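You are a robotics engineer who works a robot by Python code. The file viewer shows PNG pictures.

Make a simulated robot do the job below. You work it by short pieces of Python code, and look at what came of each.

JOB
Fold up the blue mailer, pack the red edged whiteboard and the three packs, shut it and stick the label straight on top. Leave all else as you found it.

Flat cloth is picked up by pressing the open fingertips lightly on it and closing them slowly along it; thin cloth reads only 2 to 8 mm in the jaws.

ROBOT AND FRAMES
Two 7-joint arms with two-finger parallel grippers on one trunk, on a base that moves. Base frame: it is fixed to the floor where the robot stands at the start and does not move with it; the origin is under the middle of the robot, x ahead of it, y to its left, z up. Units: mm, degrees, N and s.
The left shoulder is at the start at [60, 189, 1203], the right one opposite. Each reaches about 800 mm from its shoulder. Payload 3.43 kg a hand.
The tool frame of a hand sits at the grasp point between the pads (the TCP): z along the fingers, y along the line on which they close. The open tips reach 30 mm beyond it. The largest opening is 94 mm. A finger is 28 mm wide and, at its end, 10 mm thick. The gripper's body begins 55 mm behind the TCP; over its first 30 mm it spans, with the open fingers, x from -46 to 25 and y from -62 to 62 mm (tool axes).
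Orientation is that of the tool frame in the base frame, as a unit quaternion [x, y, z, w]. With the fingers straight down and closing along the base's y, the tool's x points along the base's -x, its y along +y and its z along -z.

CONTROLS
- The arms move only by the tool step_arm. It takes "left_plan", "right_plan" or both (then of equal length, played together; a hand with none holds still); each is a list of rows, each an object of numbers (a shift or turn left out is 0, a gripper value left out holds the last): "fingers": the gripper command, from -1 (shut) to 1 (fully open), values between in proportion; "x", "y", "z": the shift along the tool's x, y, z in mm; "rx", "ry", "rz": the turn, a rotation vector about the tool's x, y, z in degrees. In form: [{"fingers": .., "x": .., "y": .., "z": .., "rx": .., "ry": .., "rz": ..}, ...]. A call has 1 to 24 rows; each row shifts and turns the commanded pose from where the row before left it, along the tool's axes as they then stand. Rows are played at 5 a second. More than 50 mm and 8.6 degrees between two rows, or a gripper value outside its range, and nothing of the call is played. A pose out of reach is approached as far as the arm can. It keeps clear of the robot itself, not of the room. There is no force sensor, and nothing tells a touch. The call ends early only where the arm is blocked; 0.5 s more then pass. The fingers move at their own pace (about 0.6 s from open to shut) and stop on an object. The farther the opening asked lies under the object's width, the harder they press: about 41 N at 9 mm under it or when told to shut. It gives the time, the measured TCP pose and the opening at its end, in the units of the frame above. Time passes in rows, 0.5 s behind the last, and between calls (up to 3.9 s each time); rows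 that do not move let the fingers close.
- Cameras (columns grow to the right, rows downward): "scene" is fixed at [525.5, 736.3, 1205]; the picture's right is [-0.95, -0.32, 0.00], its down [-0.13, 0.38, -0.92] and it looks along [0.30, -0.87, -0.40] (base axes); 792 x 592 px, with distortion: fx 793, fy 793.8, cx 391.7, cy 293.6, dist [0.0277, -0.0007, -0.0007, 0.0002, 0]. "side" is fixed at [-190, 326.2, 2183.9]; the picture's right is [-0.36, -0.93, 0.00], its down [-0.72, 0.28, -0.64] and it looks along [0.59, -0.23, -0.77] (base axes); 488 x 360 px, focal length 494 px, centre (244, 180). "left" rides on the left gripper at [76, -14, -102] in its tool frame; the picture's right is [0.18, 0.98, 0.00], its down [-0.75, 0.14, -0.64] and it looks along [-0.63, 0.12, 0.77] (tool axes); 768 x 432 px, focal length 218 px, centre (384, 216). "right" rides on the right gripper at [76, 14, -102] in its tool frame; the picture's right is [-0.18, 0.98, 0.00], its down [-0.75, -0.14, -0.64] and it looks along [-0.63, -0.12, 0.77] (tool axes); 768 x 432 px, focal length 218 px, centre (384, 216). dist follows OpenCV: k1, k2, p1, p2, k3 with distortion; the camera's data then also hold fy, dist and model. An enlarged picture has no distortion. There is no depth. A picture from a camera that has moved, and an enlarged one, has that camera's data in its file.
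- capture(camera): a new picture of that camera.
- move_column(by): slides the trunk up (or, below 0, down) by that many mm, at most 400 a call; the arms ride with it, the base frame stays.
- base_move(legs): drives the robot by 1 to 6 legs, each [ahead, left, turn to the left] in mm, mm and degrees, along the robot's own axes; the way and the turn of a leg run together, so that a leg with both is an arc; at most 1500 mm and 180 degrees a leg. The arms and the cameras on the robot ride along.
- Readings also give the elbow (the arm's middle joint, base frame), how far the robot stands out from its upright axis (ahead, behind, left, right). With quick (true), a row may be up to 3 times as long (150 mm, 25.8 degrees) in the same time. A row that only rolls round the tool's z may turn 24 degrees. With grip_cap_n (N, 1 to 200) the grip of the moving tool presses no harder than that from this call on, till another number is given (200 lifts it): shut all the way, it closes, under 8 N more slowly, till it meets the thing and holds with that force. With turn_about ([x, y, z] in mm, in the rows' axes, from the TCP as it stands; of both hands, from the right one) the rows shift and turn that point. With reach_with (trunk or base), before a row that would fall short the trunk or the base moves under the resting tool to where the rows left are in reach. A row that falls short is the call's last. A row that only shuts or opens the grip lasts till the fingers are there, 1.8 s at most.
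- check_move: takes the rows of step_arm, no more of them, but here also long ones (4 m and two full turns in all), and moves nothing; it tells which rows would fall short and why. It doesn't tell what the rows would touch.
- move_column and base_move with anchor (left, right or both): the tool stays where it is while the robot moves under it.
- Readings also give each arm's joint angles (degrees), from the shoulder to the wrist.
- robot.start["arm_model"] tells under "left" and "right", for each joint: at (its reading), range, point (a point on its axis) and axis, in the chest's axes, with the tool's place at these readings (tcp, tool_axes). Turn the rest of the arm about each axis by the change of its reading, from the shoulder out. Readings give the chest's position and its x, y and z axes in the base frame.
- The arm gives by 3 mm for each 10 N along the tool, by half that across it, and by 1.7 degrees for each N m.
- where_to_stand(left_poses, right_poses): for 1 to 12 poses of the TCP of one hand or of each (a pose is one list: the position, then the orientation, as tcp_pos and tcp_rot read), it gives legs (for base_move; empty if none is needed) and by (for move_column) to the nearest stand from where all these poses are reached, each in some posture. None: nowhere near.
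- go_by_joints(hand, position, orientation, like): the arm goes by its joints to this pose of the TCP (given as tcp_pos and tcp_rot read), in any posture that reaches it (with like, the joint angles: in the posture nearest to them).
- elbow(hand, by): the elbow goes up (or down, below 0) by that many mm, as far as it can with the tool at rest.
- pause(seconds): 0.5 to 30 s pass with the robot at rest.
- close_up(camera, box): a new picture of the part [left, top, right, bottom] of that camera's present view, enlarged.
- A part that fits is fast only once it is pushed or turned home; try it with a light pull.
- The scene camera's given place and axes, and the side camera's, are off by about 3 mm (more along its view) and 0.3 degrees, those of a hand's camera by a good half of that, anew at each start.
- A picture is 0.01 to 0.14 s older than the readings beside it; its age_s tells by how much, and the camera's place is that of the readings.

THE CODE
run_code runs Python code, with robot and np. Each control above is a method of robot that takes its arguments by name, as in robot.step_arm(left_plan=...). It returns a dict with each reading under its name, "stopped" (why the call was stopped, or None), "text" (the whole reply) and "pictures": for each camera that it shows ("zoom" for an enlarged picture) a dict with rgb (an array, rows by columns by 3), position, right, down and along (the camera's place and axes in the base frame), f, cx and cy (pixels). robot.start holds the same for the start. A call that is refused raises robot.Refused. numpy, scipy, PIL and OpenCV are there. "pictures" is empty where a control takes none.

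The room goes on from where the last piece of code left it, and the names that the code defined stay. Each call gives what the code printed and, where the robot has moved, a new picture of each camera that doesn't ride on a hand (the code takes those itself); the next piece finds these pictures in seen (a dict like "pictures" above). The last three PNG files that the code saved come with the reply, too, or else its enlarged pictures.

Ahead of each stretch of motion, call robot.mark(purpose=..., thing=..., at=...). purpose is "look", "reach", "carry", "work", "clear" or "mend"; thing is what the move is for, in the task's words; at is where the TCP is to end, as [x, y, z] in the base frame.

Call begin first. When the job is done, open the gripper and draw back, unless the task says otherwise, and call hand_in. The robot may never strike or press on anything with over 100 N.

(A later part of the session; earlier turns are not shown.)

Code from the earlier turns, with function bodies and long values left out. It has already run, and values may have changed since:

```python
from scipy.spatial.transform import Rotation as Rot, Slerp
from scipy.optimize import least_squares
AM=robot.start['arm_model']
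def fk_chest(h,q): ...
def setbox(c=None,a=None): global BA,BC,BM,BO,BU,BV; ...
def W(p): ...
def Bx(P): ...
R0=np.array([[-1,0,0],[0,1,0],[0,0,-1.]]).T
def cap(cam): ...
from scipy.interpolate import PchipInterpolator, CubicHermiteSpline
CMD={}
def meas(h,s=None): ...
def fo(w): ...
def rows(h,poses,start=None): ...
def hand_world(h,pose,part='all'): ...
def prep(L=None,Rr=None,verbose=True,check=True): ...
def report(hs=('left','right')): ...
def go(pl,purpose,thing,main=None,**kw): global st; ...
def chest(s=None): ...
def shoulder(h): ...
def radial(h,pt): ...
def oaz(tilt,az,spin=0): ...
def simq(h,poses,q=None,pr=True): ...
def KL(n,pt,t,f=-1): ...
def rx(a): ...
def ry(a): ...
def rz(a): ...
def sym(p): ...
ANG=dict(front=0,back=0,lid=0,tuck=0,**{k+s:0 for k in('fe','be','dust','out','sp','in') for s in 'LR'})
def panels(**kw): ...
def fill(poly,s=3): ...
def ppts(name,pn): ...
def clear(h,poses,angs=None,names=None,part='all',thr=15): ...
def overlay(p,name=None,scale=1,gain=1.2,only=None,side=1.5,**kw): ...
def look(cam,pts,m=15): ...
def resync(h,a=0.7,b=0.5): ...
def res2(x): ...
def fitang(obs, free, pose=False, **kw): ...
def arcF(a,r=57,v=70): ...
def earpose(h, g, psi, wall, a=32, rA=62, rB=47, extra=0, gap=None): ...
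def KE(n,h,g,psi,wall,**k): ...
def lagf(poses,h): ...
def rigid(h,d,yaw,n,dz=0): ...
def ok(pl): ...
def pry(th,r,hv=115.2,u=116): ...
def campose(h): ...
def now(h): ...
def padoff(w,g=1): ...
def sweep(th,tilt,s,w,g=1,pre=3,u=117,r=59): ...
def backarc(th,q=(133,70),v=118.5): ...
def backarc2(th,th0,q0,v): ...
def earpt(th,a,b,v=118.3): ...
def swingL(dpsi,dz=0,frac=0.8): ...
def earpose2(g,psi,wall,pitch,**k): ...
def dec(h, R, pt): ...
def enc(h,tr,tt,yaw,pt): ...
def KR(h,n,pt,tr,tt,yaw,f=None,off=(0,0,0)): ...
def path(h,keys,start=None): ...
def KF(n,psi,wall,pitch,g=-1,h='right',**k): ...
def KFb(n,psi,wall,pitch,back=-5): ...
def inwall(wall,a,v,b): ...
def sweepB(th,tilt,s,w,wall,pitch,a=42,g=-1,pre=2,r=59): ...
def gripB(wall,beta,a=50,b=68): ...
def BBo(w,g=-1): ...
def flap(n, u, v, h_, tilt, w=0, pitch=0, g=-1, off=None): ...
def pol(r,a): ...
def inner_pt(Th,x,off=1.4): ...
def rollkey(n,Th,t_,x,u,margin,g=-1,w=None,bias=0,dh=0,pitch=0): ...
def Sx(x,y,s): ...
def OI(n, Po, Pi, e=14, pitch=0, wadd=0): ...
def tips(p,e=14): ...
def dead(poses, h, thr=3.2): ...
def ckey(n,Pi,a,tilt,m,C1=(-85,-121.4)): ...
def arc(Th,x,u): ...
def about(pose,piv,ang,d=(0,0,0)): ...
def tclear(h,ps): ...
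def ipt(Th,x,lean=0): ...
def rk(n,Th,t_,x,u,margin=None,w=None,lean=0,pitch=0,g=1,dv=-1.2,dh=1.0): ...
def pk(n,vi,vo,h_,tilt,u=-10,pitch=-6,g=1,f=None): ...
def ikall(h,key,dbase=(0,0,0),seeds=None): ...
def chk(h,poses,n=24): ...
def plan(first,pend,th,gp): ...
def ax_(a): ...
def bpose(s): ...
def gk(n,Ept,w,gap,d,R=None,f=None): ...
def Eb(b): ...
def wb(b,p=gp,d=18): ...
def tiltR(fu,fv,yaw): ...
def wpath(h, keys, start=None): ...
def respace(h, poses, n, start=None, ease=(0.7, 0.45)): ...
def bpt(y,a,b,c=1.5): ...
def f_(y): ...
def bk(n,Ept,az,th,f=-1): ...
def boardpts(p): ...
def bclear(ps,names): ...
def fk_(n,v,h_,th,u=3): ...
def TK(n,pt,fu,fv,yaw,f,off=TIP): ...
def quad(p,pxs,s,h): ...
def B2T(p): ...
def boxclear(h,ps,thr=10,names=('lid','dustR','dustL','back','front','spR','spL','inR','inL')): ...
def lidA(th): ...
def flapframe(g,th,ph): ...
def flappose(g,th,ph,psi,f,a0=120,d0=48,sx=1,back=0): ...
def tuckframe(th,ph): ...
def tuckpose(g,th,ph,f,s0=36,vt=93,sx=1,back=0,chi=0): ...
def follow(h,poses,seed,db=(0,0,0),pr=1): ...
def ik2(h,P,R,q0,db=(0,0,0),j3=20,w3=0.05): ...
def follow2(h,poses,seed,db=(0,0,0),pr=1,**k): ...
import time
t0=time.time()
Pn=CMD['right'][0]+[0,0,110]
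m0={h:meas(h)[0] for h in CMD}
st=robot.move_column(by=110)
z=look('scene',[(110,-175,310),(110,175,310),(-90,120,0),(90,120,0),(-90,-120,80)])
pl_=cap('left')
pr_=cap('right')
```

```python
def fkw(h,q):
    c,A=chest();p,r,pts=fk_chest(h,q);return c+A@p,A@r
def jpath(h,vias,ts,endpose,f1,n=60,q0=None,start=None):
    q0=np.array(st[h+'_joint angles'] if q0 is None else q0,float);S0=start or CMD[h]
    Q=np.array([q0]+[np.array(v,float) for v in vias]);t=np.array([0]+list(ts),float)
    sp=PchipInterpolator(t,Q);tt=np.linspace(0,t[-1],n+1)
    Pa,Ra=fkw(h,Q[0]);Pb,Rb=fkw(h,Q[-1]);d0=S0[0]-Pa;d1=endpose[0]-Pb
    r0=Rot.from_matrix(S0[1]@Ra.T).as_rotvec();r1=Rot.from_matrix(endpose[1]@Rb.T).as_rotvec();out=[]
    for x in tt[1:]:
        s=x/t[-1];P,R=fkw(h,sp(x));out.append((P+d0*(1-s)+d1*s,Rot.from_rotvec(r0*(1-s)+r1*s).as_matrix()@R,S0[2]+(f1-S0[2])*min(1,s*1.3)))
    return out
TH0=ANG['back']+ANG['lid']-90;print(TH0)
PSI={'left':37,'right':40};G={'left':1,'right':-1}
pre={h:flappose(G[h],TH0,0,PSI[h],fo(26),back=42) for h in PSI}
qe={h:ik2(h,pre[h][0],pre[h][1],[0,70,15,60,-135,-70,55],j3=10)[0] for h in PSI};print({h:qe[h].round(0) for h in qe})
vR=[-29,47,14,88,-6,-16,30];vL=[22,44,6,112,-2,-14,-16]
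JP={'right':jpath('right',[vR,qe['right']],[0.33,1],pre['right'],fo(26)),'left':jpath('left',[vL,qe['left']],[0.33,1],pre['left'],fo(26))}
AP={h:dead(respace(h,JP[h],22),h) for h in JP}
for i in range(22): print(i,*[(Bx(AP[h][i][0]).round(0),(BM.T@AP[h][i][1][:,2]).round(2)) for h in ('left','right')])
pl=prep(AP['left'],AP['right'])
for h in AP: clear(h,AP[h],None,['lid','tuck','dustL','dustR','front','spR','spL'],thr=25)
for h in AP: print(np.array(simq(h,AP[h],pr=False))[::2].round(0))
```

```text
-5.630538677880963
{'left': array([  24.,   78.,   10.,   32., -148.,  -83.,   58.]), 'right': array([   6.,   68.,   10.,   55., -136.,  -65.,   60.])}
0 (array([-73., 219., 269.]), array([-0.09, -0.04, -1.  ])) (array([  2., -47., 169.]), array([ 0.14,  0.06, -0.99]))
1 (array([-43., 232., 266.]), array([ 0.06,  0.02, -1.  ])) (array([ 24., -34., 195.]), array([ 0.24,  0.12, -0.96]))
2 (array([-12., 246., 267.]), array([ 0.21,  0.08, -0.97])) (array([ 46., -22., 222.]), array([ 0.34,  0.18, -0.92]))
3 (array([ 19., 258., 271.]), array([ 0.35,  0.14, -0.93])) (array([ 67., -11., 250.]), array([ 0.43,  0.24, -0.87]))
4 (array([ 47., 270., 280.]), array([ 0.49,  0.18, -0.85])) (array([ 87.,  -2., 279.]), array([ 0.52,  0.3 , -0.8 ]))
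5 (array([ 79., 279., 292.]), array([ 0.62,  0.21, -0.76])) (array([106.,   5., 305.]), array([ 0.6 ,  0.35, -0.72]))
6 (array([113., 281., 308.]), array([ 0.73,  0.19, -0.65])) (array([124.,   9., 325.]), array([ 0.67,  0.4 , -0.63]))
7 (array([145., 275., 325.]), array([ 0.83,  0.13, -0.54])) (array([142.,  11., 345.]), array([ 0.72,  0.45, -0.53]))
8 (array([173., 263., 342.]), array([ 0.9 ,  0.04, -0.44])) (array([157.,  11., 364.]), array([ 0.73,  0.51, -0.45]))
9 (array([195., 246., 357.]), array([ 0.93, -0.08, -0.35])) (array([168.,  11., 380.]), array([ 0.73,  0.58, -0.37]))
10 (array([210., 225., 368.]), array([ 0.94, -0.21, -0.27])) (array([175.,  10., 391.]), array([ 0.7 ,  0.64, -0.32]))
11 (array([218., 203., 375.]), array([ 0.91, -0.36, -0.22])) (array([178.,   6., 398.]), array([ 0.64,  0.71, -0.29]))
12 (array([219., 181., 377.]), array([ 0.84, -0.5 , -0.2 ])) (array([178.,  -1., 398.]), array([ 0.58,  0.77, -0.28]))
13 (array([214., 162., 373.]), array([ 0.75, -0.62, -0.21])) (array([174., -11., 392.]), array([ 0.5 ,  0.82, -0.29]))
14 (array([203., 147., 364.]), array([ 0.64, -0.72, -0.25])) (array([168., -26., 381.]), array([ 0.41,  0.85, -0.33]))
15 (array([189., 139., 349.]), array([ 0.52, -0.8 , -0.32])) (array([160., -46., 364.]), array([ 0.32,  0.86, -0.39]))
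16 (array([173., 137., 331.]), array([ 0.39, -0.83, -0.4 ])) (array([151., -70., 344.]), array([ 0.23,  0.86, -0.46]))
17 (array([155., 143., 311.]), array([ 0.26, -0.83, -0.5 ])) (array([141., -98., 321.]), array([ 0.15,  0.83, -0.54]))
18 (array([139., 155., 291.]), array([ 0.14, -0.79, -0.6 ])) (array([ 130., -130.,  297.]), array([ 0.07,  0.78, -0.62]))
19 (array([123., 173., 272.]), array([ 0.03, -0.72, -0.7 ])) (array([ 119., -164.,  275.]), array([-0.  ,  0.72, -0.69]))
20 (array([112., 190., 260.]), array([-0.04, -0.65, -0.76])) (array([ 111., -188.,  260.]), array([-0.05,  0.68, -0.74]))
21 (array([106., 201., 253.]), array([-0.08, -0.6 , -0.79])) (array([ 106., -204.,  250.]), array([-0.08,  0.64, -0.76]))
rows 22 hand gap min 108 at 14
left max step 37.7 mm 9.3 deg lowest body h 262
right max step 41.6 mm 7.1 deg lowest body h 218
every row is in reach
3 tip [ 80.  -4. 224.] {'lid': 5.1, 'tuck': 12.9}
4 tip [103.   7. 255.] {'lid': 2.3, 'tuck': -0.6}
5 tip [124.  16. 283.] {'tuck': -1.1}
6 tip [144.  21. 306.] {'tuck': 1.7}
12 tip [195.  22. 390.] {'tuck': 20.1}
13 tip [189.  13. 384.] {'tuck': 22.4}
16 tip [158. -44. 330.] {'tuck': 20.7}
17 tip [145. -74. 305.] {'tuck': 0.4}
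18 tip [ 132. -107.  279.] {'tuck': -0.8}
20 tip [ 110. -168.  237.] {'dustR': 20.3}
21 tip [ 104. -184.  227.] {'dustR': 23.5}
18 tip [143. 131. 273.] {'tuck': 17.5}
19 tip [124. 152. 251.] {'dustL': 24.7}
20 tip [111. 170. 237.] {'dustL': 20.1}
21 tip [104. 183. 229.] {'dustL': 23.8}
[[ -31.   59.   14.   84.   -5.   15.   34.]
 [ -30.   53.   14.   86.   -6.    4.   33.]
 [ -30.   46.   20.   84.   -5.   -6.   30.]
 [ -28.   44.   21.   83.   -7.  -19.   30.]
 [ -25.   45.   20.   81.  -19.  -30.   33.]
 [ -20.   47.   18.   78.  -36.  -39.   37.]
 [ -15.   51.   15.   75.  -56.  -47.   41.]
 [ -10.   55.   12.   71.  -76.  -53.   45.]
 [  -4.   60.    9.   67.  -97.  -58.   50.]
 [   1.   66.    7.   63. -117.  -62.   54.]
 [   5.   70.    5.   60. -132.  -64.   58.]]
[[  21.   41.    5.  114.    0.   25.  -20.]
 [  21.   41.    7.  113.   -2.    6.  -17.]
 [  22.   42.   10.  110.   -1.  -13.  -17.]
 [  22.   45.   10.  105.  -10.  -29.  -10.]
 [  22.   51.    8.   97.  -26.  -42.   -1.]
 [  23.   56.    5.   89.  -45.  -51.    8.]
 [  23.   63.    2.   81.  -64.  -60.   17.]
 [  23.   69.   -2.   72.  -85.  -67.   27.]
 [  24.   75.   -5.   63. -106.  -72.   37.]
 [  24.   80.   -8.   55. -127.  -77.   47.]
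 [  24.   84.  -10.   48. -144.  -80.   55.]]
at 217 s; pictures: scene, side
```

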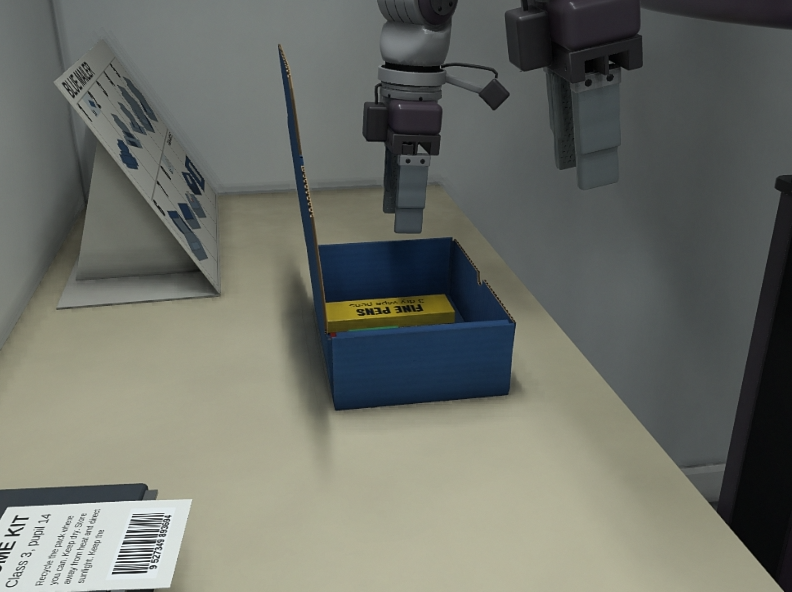

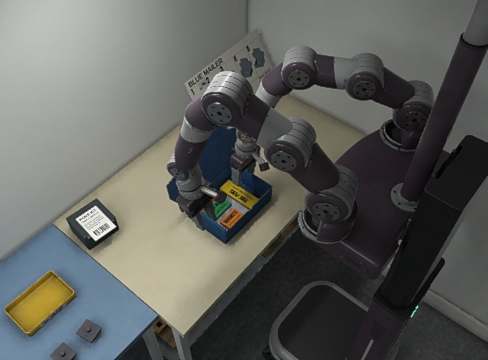

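```python
def tv(R):
    Rb=BM.T@R;z=Rb[:,2];ax=np.cross([0,0,-1.],z);s=np.linalg.norm(ax);an=np.arctan2(s,-z[2])
    T=Rot.from_rotvec(ax/s*an).as_matrix();Y=T.T@Rb@R0.T;d=z[:2]/np.linalg.norm(z[:2])*np.degrees(an)
    return np.r_[d,np.degrees(np.arctan2(Y[1,0],Y[0,0]))]
def cpath(h,keys,start=None,e0=.7,e1=.5):
    # keys: (n,tcp in frame,(fu,fv,yaw),f) or (n,pose)
    P,R,f=start or CMD[h];Y=[np.r_[Bx(P),tv(R),f]];t=[0]
    for k in keys:
        t.append(t[-1]+k[0])
        Y.append(np.r_[Bx(k[1][0]),tv(k[1][1]),k[1][2]] if len(k)==2 else np.r_[k[1],k[2],k[3]])
    Y=np.array(Y);Y[:,5]=np.degrees(np.unwrap(np.radians(Y[:,5])));t=np.array(t,float)
    dd=PchipInterpolator(t,Y).derivative()(t) if len(t)>2 else np.zeros_like(Y)
    dd[0]=e0*(Y[1]-Y[0])/t[1];dd[-1]=e1*(Y[-1]-Y[-2])/(t[-1]-t[-2])
    return [(W(y[:3]),BM@tiltR(*y[3:6]),float(np.clip(y[6],-1,1))) for y in CubicHermiteSpline(t,Y,dd)(np.arange(1,t[-1]+1))]
for h in pre: print(h,tv(CMD[h][1]).round(1),tv(pre[h][1]).round(1))
AP={}
AP['right']=cpath('right',[(5,(0,-88,176),(29,11,8),fo(45)),(7,(48,-168,218),(25,29,48),fo(26)),(8,pre['right'])])
AP['left']=cpath('left',[(6,(-45,228,256),(29,10.5,-4),fo(34.7)),(7,(35,228,254),(29,-14,-42),fo(26)),(7,pre['left'])])
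AP={h:dead(respace(h,AP[h],20),h) for h in AP}
for i in range(20): print(i,*[(Bx(AP[h][i][0]).round(0),(BM.T@AP[h][i][1][:,2]).round(2)) for h in ('left','right')])
pl=prep(AP['left'],AP['right'])
for h in AP: clear(h,AP[h],None,['lid','tuck','dustL','dustR','front','spR','spL'],thr=25)
for h in AP: print(np.array(simq(h,AP[h],pr=False)).round(0))
```

```text
left [-11.1  -4.4  -0.3] [ -4.8 -37.1 -88.1]
right [ 4.   0.5 -0. ] [-4.7 40.1 87.9]
0 (array([-89., 213., 271.]), array([-0.11, -0.05, -0.99])) (array([-12., -61., 156.]), array([ 0.14,  0.03, -0.99]))
1 (array([-83., 215., 268.]), array([ 0.01, -0.  , -1.  ])) (array([-10., -66., 160.]), array([ 0.23,  0.06, -0.97]))
2 (array([-77., 218., 266.]), array([ 0.12,  0.04, -0.99])) (array([ -8., -70., 163.]), array([ 0.32,  0.09, -0.94]))
3 (array([-71., 221., 263.]), array([ 0.24,  0.08, -0.97])) (array([ -5., -76., 168.]), array([ 0.41,  0.12, -0.91]))
4 (array([-64., 224., 260.]), array([ 0.35,  0.13, -0.93])) (array([ -1., -86., 174.]), array([ 0.47,  0.17, -0.86]))
5 (array([-52., 227., 257.]), array([ 0.46,  0.17, -0.87])) (array([   6., -100.,  183.]), array([ 0.48,  0.23, -0.85]))
6 (array([-26., 228., 255.]), array([ 0.48,  0.13, -0.87])) (array([  13., -114.,  190.]), array([ 0.47,  0.28, -0.84]))
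7 (array([-11., 228., 255.]), array([ 0.48,  0.05, -0.87])) (array([  20., -127.,  196.]), array([ 0.46,  0.33, -0.83]))
8 (array([  1., 228., 255.]), array([ 0.49, -0.03, -0.87])) (array([  27., -139.,  202.]), array([ 0.45,  0.37, -0.81]))
9 (array([ 14., 228., 254.]), array([ 0.48, -0.1 , -0.87])) (array([  34., -150.,  208.]), array([ 0.44,  0.4 , -0.8 ]))
10 (array([ 25., 228., 254.]), array([ 0.48, -0.18, -0.86])) (array([  41., -160.,  213.]), array([ 0.42,  0.44, -0.79]))
11 (array([ 38., 228., 254.]), array([ 0.47, -0.25, -0.85])) (array([  49., -169.,  219.]), array([ 0.4 ,  0.47, -0.78]))
12 (array([ 50., 226., 254.]), array([ 0.43, -0.31, -0.85])) (array([  57., -176.,  224.]), array([ 0.36,  0.5 , -0.78]))
13 (array([ 60., 223., 253.]), array([ 0.37, -0.37, -0.85])) (array([  66., -181.,  229.]), array([ 0.31,  0.53, -0.79]))
14 (array([ 70., 219., 253.]), array([ 0.29, -0.42, -0.86])) (array([  74., -186.,  233.]), array([ 0.24,  0.56, -0.79]))
15 (array([ 79., 215., 253.]), array([ 0.2 , -0.47, -0.86])) (array([  82., -191.,  238.]), array([ 0.17,  0.58, -0.8 ]))
16 (array([ 88., 210., 253.]), array([ 0.11, -0.51, -0.85])) (array([  89., -195.,  242.]), array([ 0.09,  0.6 , -0.79]))
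17 (array([ 96., 206., 253.]), array([ 0.02, -0.56, -0.83])) (array([  97., -199.,  246.]), array([ 0.01,  0.62, -0.78]))
18 (array([102., 203., 253.]), array([-0.04, -0.58, -0.81])) (array([ 103., -202.,  248.]), array([-0.04,  0.63, -0.77]))
19 (array([106., 201., 253.]), array([-0.08, -0.6 , -0.79])) (array([ 106., -204.,  250.]), array([-0.08,  0.64, -0.76]))
rows 20 hand gap min 188 at 0
left max step 26.3 mm 7.2 deg lowest body h 264
right max step 18.7 mm 5.9 deg lowest body h 203
right hand would fall short: row 6, 7, 8, 9, 10, 11, 12, 13, 14, 15, 16, 17, 18, 19, 20 (row 6: joint 3 at its end (1 is at the shoulder); short by 15.0 mm and 5.0 degrees; another posture of the arm reaches the last pose; with reach_with the robot looks for a place from which the rows are in reach)
10 tip [  54. -147.  189.] {'dustR': 20.8}
11 tip [  61. -155.  195.] {'dustR': 13.8}
12 tip [  68. -160.  200.] {'dustR': 6.7}
13 tip [  75. -165.  205.] {'dustR': 1.6}
14 tip [  81. -169.  210.] {'dustR': 2.5}
15 tip [  87. -173.  214.] {'dustR': 5.0}
16 tip [  92. -177.  218.] {'dustR': 9.2}
17 tip [  97. -180.  222.] {'dustR': 15.5}
18 tip [ 101. -183.  225.] {'dustR': 20.5}
19 tip [ 104. -184.  227.] {'dustR': 24.0}
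17 tip [ 97. 189. 228.] {'dustL': 24.4}
18 tip [101. 185. 228.] {'dustL': 23.4}
19 tip [104. 183. 229.] {'dustL': 23.5}
[[ -31.   58.   17.   85.  -11.   12.   39.]
 [ -31.   48.   35.   78.  -31.    7.   58.]
 [ -30.   33.   64.   59.  -45.    6.   70.]
 [ -30.   23.   85.   43.  -53.    6.   76.]
 [ -28.   18.   94.   39. -106.    4.  124.]
 [ -25.   16.   94.   41. -159.    2.  171.]
 [ -23.   14.   94.   41. -163.    0.  168.]
 [ -15.   14.   93.   45.  -72.  -13.   65.]
 [ -11.   15.   90.   47.  -78.  -17.   62.]
 [  -8.   17.   87.   48.  -84.  -20.   60.]
 [  -5.   18.   84.   48.  -90.  -24.   58.]
 [  -3.   20.   81.   48.  -95.  -28.   56.]
 [  -0.   24.   77.   47. -102.  -31.   56.]
 [   1.   28.   71.   47. -111.  -36.   58.]
 [   2.   33.   65.   46. -118.  -41.   61.]
 [   3.   38.   59.   43. -125.  -47.   63.]
 [   4.   44.   53.   39. -131.  -53.   65.]
 [   5.   51.   46.   35. -135.  -61.   65.]
 [   5.   56.   41.   32. -137.  -67.   65.]
 [   6.   60.   37.   29. -138.  -71.   65.]]
[[  21.   39.    6.  117.    1.   25.  -21.]
 [  21.   37.    8.  120.    1.   15.  -22.]
 [  21.   35.   10.  123.    2.    4.  -24.]
 [  21.   35.   11.  127.   -1.   -8.  -21.]
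 [  21.   35.   14.  128.   -1.  -19.  -22.]
 [  21.   36.   17.  128.   -0.  -30.  -23.]
 [  21.   39.   15.  124.   -6.  -28.  -24.]
 [  23.   41.   12.  121.  -19.  -24.  -19.]
 [  25.   44.    9.  120.  -36.  -22.  -10.]
 [  26.   47.    4.  118.  -54.  -22.    0.]
 [  27.   50.    1.  115.  -69.  -24.    9.]
 [  28.   54.   -2.  112.  -83.  -26.   16.]
 [  28.   57.   -5.  107.  -98.  -29.   25.]
 [  28.   60.   -7.  102. -114.  -33.   36.]
 [  27.   64.   -9.   95. -126.  -39.   45.]
 [  26.   68.  -11.   88. -135.  -46.   50.]
 [  26.   73.  -13.   79. -141.  -56.   53.]
 [  25.   79.  -15.   68. -146.  -66.   55.]
 [  24.   85.  -16.   58. -147.  -75.   56.]
 [  24.   89.  -17.   50. -148.  -81.   57.]]
at 217 s; pictures: scene, side
```

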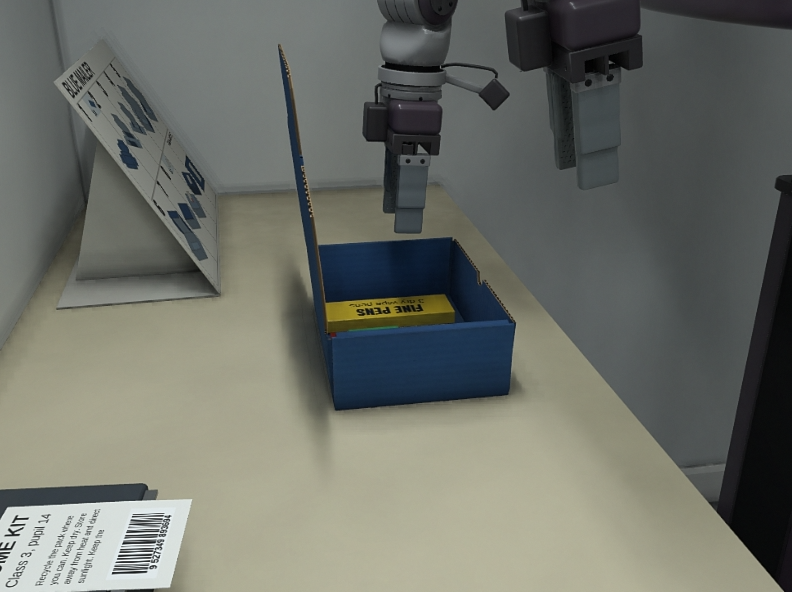

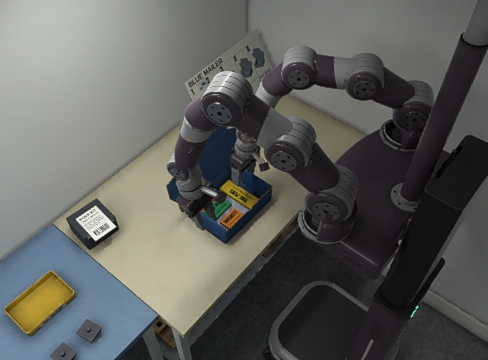

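```python
def cross(h,tcp,q6,n,f1,dq7=0):
    q0=np.array(st[h+'_joint angles'],float);P0_,R0_=fkw(h,q0);d0=CMD[h][0]-P0_;dR=CMD[h][1]@R0_.T;out=[];q=q0.copy();Ps=Bx(CMD[h][0])
    w=np.ones(n);w[0]=.7;w=np.cumsum(w)/w.sum()
    for s in w:
        tgt=W(Ps+(np.array(tcp)-Ps)*s)
        def mk(x): return np.array([x[0],x[1],q0[2],x[2],q0[4]*(1-.5*s),q0[5]+(q6-q0[5])*s,q0[6]+dq7*s])
        r=least_squares(lambda x:fkw(h,mk(x))[0]+d0-tgt,q[[0,1,3]]);q=mk(r.x);P,R=fkw(h,q)
        out.append((P+d0,dR@R,CMD[h][2]+(f1-CMD[h][2])*s))
    return out,q
cR,qR=cross('right',(-12,-100,180),-17,5,fo(45),-2);print(qR.round(0),tv(cR[-1][1]).round(1))
cL,qL=cross('left',(-45,226,258),-18,6,fo(34.7),0);print(qL.round(0),tv(cL[-1][1]).round(1))
AP={}
AP['right']=cR+cpath('right',[(6,(38,-190,224),(22,34,50),fo(26)),(7,pre['right'])],cR[-1],e0=1)
AP['left']=cL+cpath('left',[(6,(30,228,254),(30,-13,-40),fo(26)),(7,pre['left'])],cL[-1],e0=1)
AP={h:dead(respace(h,AP[h],19),h) for h in AP}
for i in range(19): print(i,*[(Bx(AP[h][i][0]).round(0),(BM.T@AP[h][i][1][:,2]).round(2)) for h in ('left','right')])
pl=prep(AP['left'],AP['right'])
for h in AP: clear(h,AP[h],None,['lid','tuck','dustL','dustR','front','spR','spL'],thr=20)
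for h in AP: print(np.array(simq(h,AP[h],pr=False)).round(0))
```

```text
[-25.  54.  14. 106.  -2. -17.  32.] [20.7  9.8 -5.9]
[ 21.  41.   5. 129.   0. -18. -21.] [20.7  7.7 -1. ]
0 (array([-87., 213., 271.]), array([-0.11, -0.04, -0.99])) (array([-13., -67., 159.]), array([ 0.13,  0.05, -0.99]))
1 (array([-77., 216., 268.]), array([ 0.01,  0.  , -1.  ])) (array([-13., -81., 168.]), array([ 0.22,  0.11, -0.97]))
2 (array([-67., 219., 265.]), array([ 0.13,  0.05, -0.99])) (array([-12., -95., 177.]), array([ 0.32,  0.15, -0.94]))
3 (array([-56., 223., 261.]), array([ 0.24,  0.09, -0.97])) (array([  -9., -107.,  183.]), array([ 0.35,  0.2 , -0.91]))
4 (array([-44., 226., 258.]), array([ 0.35,  0.13, -0.93])) (array([  -3., -118.,  188.]), array([ 0.35,  0.25, -0.9 ]))
5 (array([-31., 226., 257.]), array([ 0.39,  0.07, -0.92])) (array([   2., -130.,  193.]), array([ 0.36,  0.29, -0.89]))
6 (array([-17., 227., 256.]), array([ 0.42,  0.  , -0.91])) (array([   7., -141.,  198.]), array([ 0.36,  0.34, -0.87]))
7 (array([ -4., 227., 256.]), array([ 0.45, -0.06, -0.89])) (array([  12., -153.,  203.]), array([ 0.36,  0.39, -0.85]))
8 (array([  9., 228., 255.]), array([ 0.48, -0.12, -0.87])) (array([  18., -164.,  209.]), array([ 0.36,  0.44, -0.83]))
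9 (array([ 23., 228., 254.]), array([ 0.49, -0.18, -0.85])) (array([  23., -175.,  214.]), array([ 0.36,  0.48, -0.8 ]))
10 (array([ 36., 228., 254.]), array([ 0.48, -0.24, -0.84])) (array([  30., -183.,  219.]), array([ 0.35,  0.52, -0.78]))
11 (array([ 47., 226., 254.]), array([ 0.44, -0.3 , -0.84])) (array([  37., -190.,  224.]), array([ 0.35,  0.54, -0.76]))
12 (array([ 58., 222., 253.]), array([ 0.38, -0.36, -0.85])) (array([  47., -193.,  229.]), array([ 0.33,  0.56, -0.76]))
13 (array([ 68., 218., 253.]), array([ 0.3 , -0.41, -0.86])) (array([  58., -196.,  233.]), array([ 0.28,  0.58, -0.76]))
14 (array([ 78., 214., 253.]), array([ 0.21, -0.46, -0.86])) (array([  70., -198.,  238.]), array([ 0.21,  0.6 , -0.77]))
15 (array([ 87., 210., 253.]), array([ 0.12, -0.51, -0.85])) (array([  81., -200.,  242.]), array([ 0.12,  0.62, -0.78]))
16 (array([ 96., 206., 253.]), array([ 0.02, -0.55, -0.83])) (array([  93., -202.,  246.]), array([ 0.03,  0.63, -0.78]))
17 (array([102., 203., 253.]), array([-0.04, -0.58, -0.81])) (array([ 101., -203.,  248.]), array([-0.04,  0.64, -0.77]))
18 (array([106., 201., 253.]), array([-0.08, -0.6 , -0.79])) (array([ 106., -204.,  250.]), array([-0.08,  0.64, -0.76]))
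rows 19 hand gap min 198 at 0
left max step 13.5 mm 7.3 deg lowest body h 264
right max step 16.5 mm 6.5 deg lowest body h 208
every row is in reach
12 tip [  57. -176.  206.] {'dustR': 19.1}
13 tip [  67. -178.  211.] {'dustR': 13.5}
14 tip [  76. -180.  215.] {'dustR': 12.3}
15 tip [  85. -181.  219.] {'dustR': 12.9}
16 tip [  94. -183.  222.] {'dustR': 16.0}
[[ -29.   58.   16.   87.   -5.   11.   34.]
 [ -27.   51.   24.   91.   -6.    0.   36.]
 [ -25.   47.   27.   95.   -2.  -10.   32.]
 [ -23.   46.   28.   98.  -11.  -16.   35.]
 [ -19.   46.   27.  100.  -23.  -18.   37.]
 [ -15.   46.   26.  101.  -33.  -21.   37.]
 [ -12.   46.   25.  102.  -42.  -24.   37.]
 [  -8.   47.   23.  102.  -50.  -27.   35.]
 [  -5.   47.   23.  102.  -57.  -29.   33.]
 [  -2.   48.   22.  101.  -64.  -32.   30.]
 [   1.   49.   21.  100.  -70.  -34.   28.]
 [   3.   50.   20.   99.  -75.  -36.   25.]
 [   4.   51.   18.   97.  -81.  -37.   25.]
 [   5.   53.   14.   94.  -93.  -38.   30.]
 [   5.   57.   10.   89. -106.  -40.   39.]
 [   5.   61.    6.   83. -118.  -46.   47.]
 [   5.   67.    2.   75. -128.  -53.   54.]
 [   6.   71.   -1.   68. -133.  -60.   57.]
 [   6.   74.   -3.   64. -135.  -64.   59.]]
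[[  21.   39.    6.  116.    0.   25.  -21.]
 [  20.   38.    8.  119.   -0.   15.  -20.]
 [  20.   36.   10.  121.   -2.    5.  -18.]
 [  20.   40.    5.  127.    3.   -7.  -23.]
 [  20.   40.    7.  128.    1.  -17.  -21.]
 [  22.   42.    6.  126.  -15.  -17.  -14.]
 [  24.   44.    3.  125.  -31.  -18.   -6.]
 [  25.   47.    1.  123.  -44.  -20.   -1.]
 [  27.   49.   -1.  121.  -56.  -23.    3.]
 [  28.   52.   -2.  118.  -67.  -25.    6.]
 [  29.   55.   -5.  114.  -80.  -27.   12.]
 [  28.   58.   -7.  110.  -96.  -28.   23.]
 [  28.   61.   -9.  104. -112.  -32.   34.]
 [  27.   64.  -11.   97. -125.  -38.   44.]
 [  26.   68.  -13.   89. -135.  -46.   50.]
 [  26.   73.  -15.   80. -141.  -55.   53.]
 [  25.   80.  -16.   69. -146.  -66.   55.]
 [  24.   85.  -17.   59. -147.  -75.   56.]
 [  24.   90.  -18.   50. -148.  -81.   57.]]
at 217 s; pictures: scene, side
```

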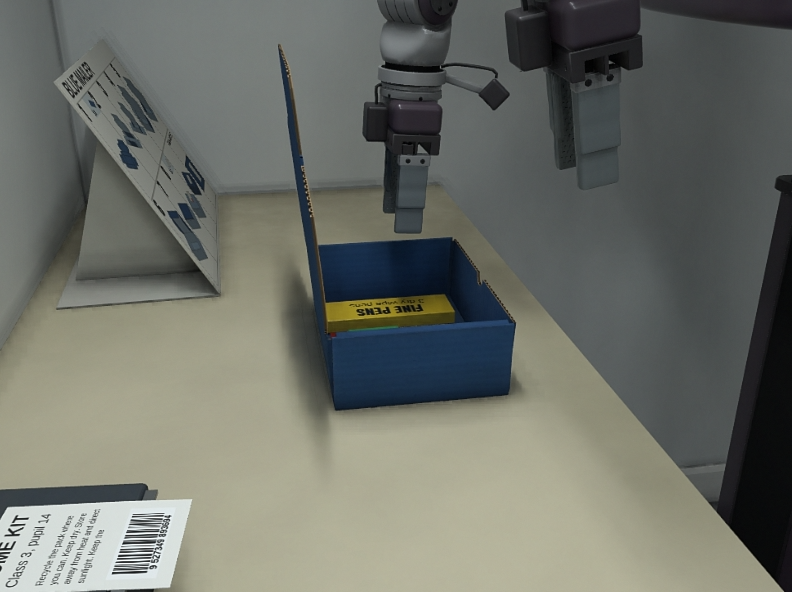

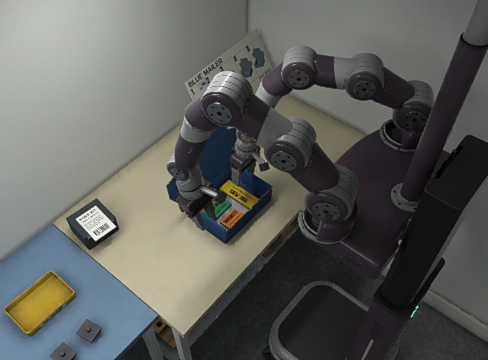

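```python
def sh(p,d): return (p[0]+BM@(np.array([d,0,0]) if np.isscalar(d) else np.array(d,float)),p[1],p[2])
def seq(h,sl,the):
    g=G[h];psi=PSI[h]
    ps=[AP[h][i] for i in (1,3,4,7,10,14,18)]+[flappose(g,TH0,ph,psi,0) for ph in (0,25,50,72,96)]+[sh(flappose(g,th,96,psi,0),sl*(th-TH0)/(the-TH0)) for th in (10,30,the)]
    return ps
for sl,the in ((0,48),(30,48)):
    L=seq('left',sl,the);Rr=seq('right',sl,the)
    Rr+=[sh(flappose(-1,the,96,40,0,back=45),sl),sh(tuckpose(-1,the,0,0,s0=38,sx=-1,back=35),sl)]+[sh(tuckpose(-1,th,ph,0,s0=38,sx=-1,back=bk),sl) for th,ph,bk in ((the,0,0),(the,50,0),(55,103,0),(70,105,0),(70,105,40))]
    L+=[L[-1]]*3+[sh(flappose(1,the,96,37,0,back=40),(sl,0,0))]+[sh(flappose(1,the,96,37,0,back=40),(sl,50,0))]*3
    print(sl,the,robot.check_move(left_plan=rows('left',L),right_plan=rows('right',Rr))['text'])
```

```text
0 48 right hand would fall short: row 16, 17 (row 16: the arm would meet the robot's body; short by 40.0 mm and 0.0 degrees; another posture of the arm reaches the last pose; with reach_with the robot looks for a place from which the rows are in reach)
30 48 right hand would fall short: row 16 (row 16: the arm would meet the robot's body; short by 11.0 mm and 0.0 degrees; another posture of the arm reaches the last pose; with reach_with the robot looks for a place from which the rows are in reach)
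at 217 s; pictures: scene, side
```

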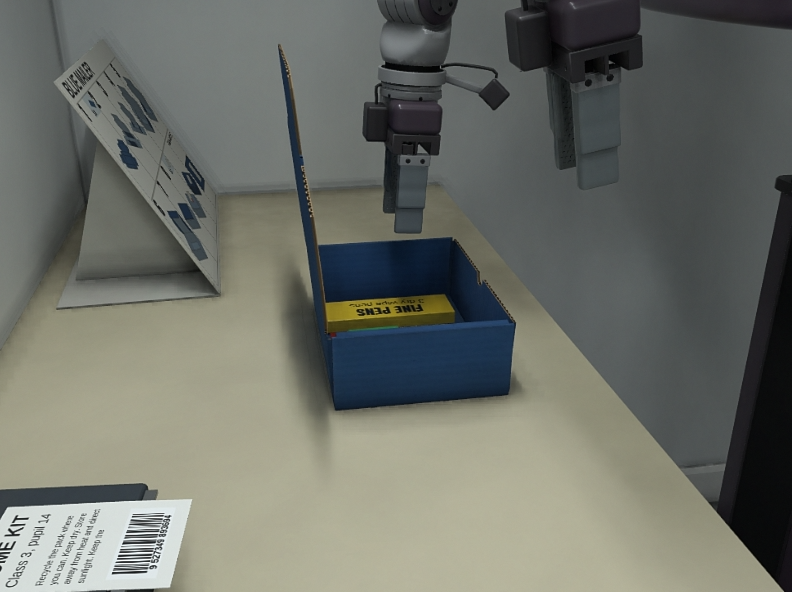

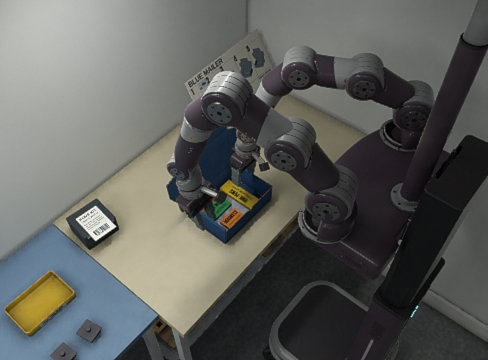

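```python
s=go(pl,'reach','mailer dust flaps',grip_cap_n=200)
pl_=cap('left');overlay(pl_,'ovl.png',1.5)
pr_=cap('right');overlay(pr_,'ovr.png',1.5)
z=look('scene',[(110,-175,310),(110,175,310),(-90,120,0),(90,120,0),(-90,-120,80),(100,260,300)]);overlay(z,'ov.png',1.6)
```

```text
left box [108.4 201.1 253.6] meas-cmd [1.9 0.3 0.9] [ 0.2 -0.   0. ] grip 28.7 q [  24.   88.  -16.   51. -148.  -80.   56.]
right box [ 108.8 -202.2  251.6] meas-cmd [2.5 1.6 1.3] [-0.1 -0.  -0. ] grip 28.3 q [   5.   73.   -1.   64. -135.  -64.   59.]
at 222 s; pictures: scene, side, ovl.png, ovr.png, ov.png
```

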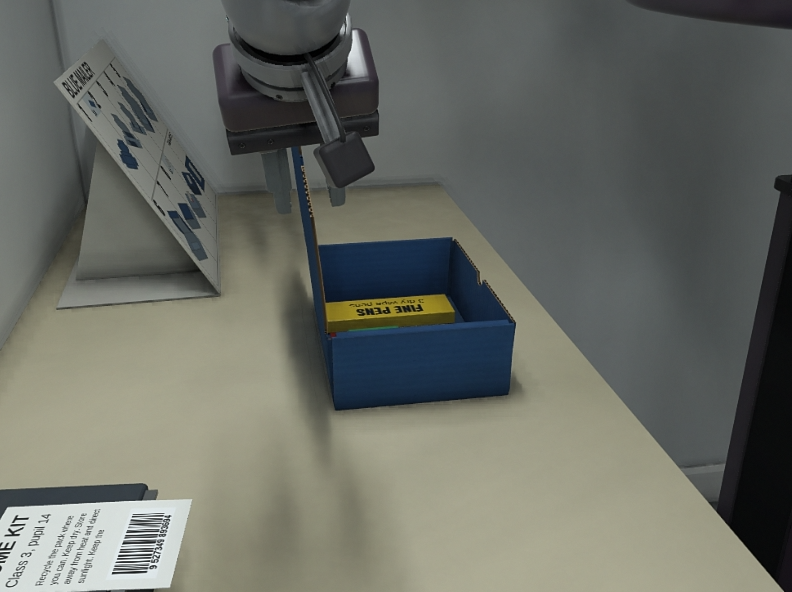

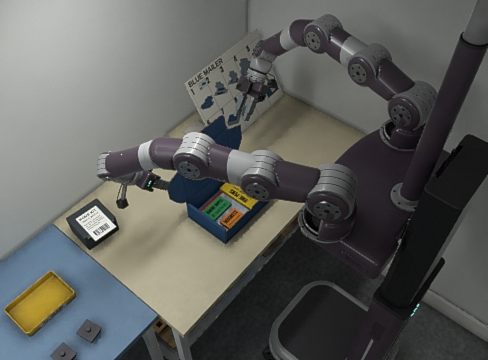

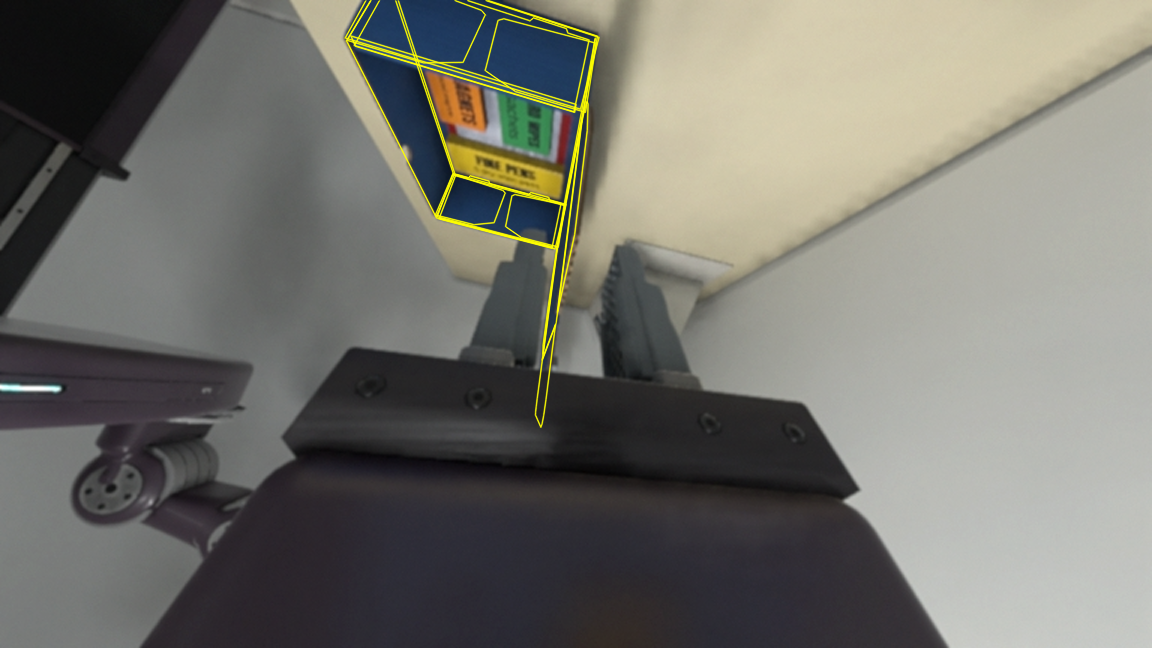

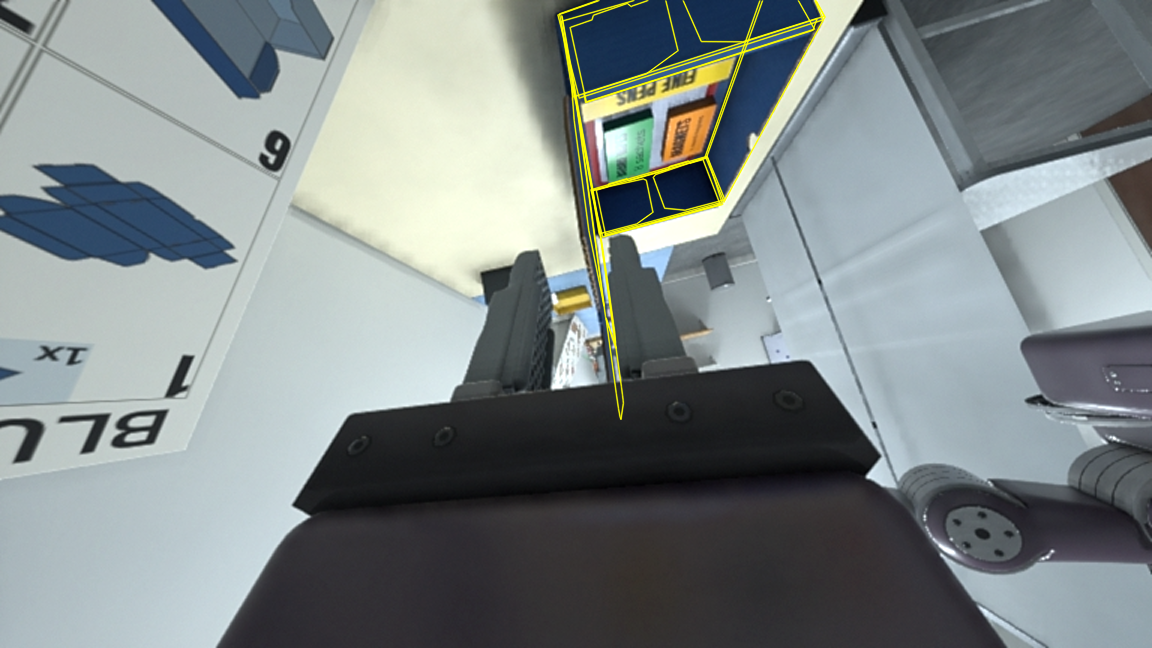

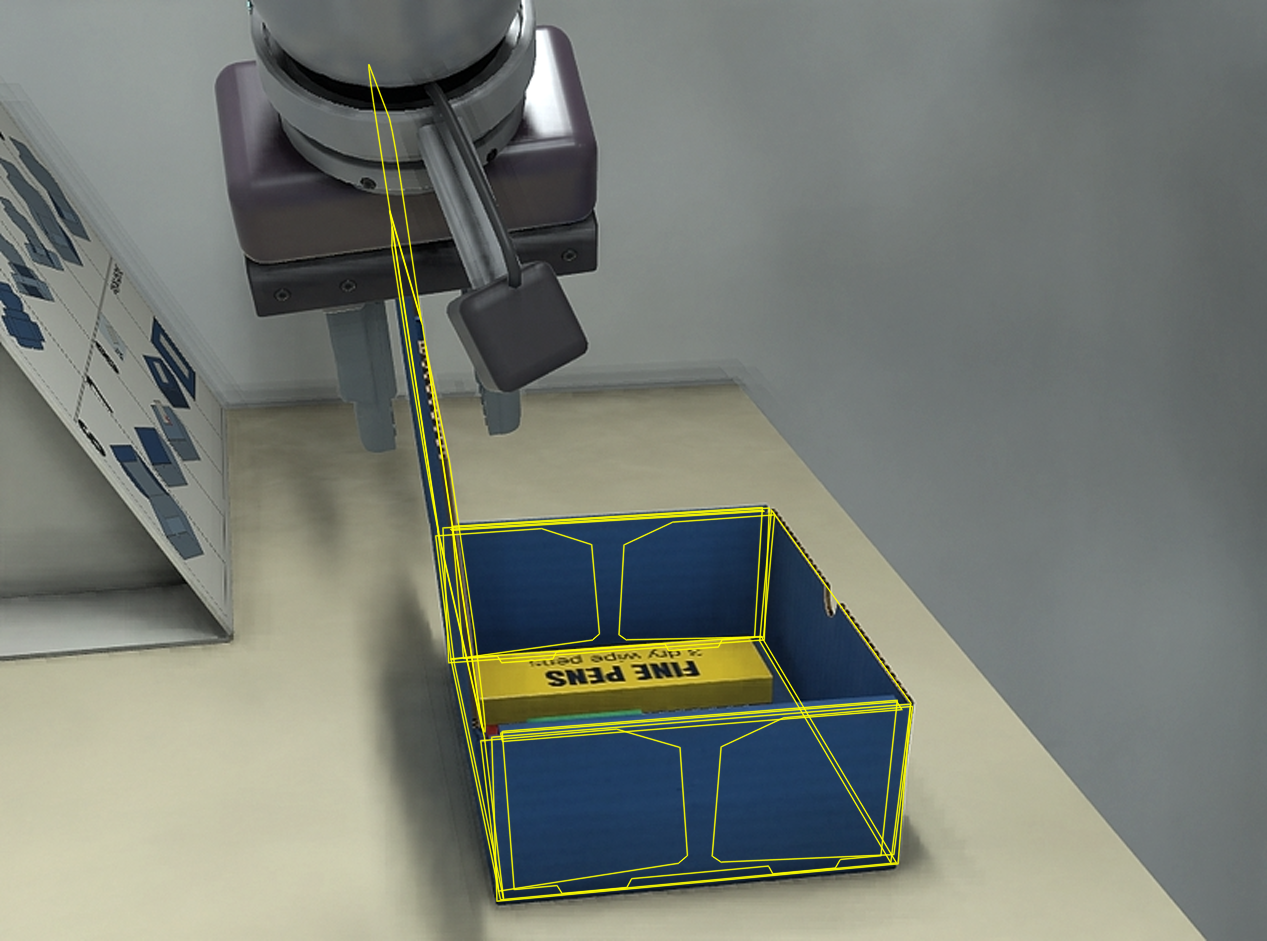

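```python
OFF={'left':np.array([1.3,0.3,0.7]),'right':np.array([1.6,1.4,1.0])}
def fp(h,th,ph,f,back=0,sl=0,dz=0): return sh(flappose(G[h],th,ph,PSI[h],f,back=back),np.array([sl,0,dz])-OFF[h])
A_={h:[fp(h,TH0,0,CMD[h][2],back=26),fp(h,TH0,0,fo(18),back=9),fp(h,TH0,0,fo(18)),fp(h,TH0,0,-1)] for h in G}
pl=prep(A_['left'],A_['right'])
s=go(pl,'reach','mailer dust flaps')
pl_=cap('left');overlay(pl_,'ovl.png',1.5)
pr_=cap('right');overlay(pr_,'ovr.png',1.5)
```

```text
rows 4 hand gap min 297 at 3
left max step 17.0 mm 0.0 deg lowest body h 230
right max step 17.0 mm 0.0 deg lowest body h 222
every row is in reach
left box [102.3 175.3 218.3] meas-cmd [ 0.3  0.  -0.3] [-0.1  0.   0. ] grip 1.7 q [  22.   88.  -14.   55. -146.  -74.   54.]
right box [ 103.  -176.2  218.6] meas-cmd [1.5 2.  1.3] [-0.1  0.1  0. ] grip 1.7 q [   2.   76.    0.   62. -133.  -60.   58.]
at 224 s; pictures: scene, side, ovl.png, ovr.png
```

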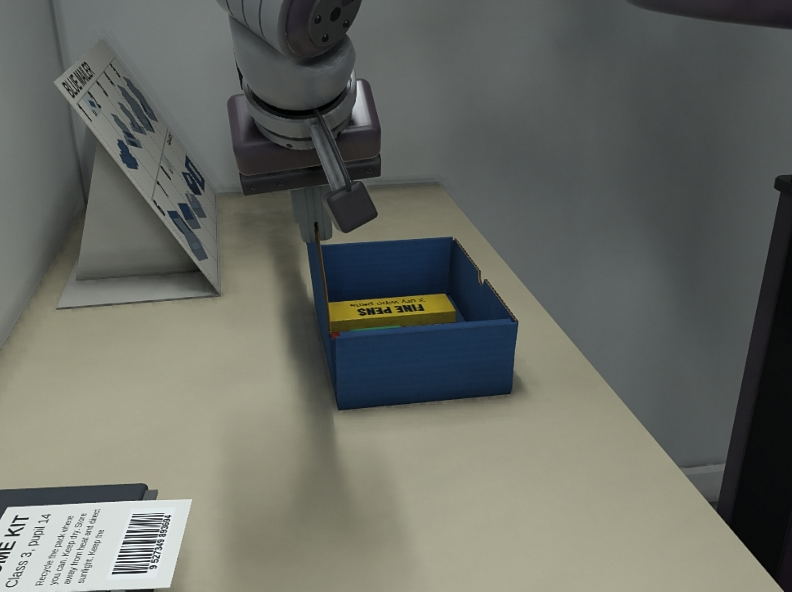

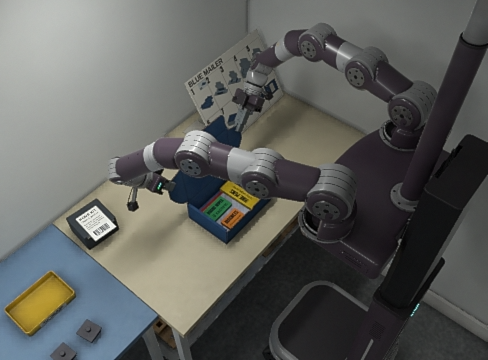

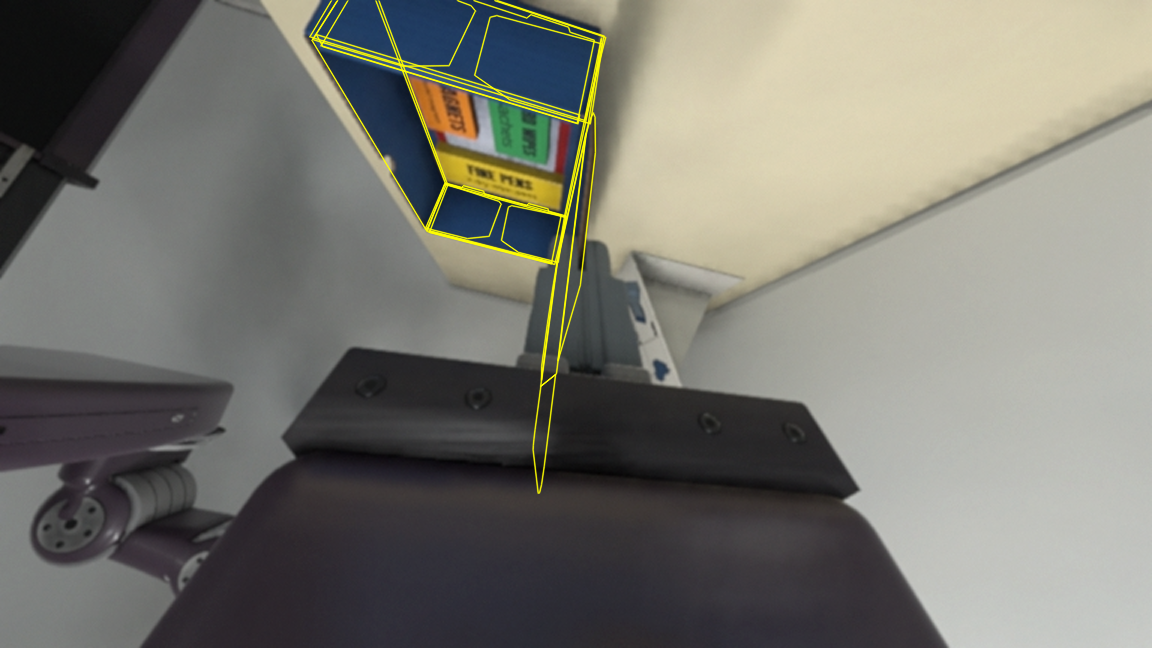

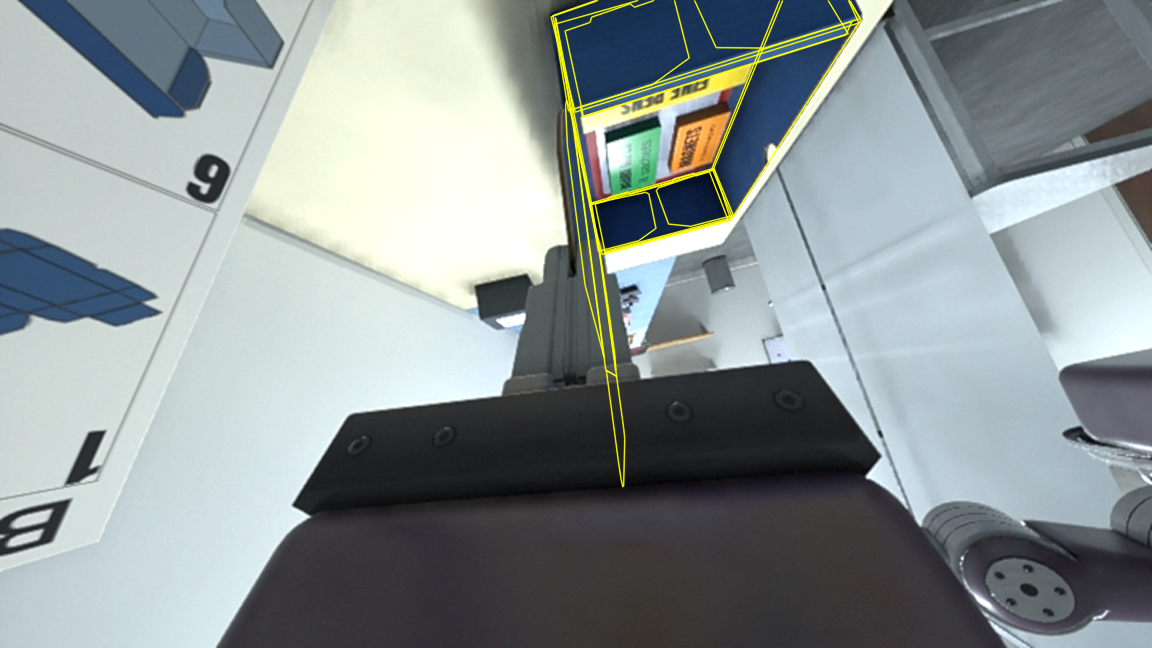

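```python
def ease(n,e0=.5,e1=.5):
    w=np.ones(n);w[0]=e0;w[-1]=e1;return np.cumsum(w)/w.sum()
F_={h:[fp(h,TH0,96*s,-1,dz=0.5*s) for s in ease(14)] for h in G}
pl=prep(F_['left'],F_['right'])
if ok(pl):
    s=go(pl,'work','mailer dust flaps')
kw=dict(dustL=96,dustR=96)
pl_=cap('left');overlay(pl_,'ovl.png',1.5,**kw)
pr_=cap('right');overlay(pr_,'ovr.png',1.5,**kw)
z=look('scene',[(110,-175,310),(110,175,310),(-90,120,0),(90,120,0),(-90,-120,80),(-100,120,300)]);overlay(z,'ov.png',1.6,**kw)
```

```text
rows 14 hand gap min 85 at 13
left max step 8.5 mm 7.4 deg lowest body h 232
right max step 8.7 mm 7.4 deg lowest body h 223
every row is in reach
left box [ 37.1 102.5 227.3] meas-cmd [0.6 0.2 1.8] [ 0.2 -0.1 -0.6] grip 1.8 q [ -1.  43.  21. 110.  10. -26.  -4.]
right box [  34.  -102.5  223.2] meas-cmd [-1.   1.4 -1.2] [-0.   0.1  0.6] grip 1.7 q [-31.  43.  29.  93.  56. -24. -24.]
at 227 s; pictures: scene, side, ovl.png, ovr.png, ov.png
```

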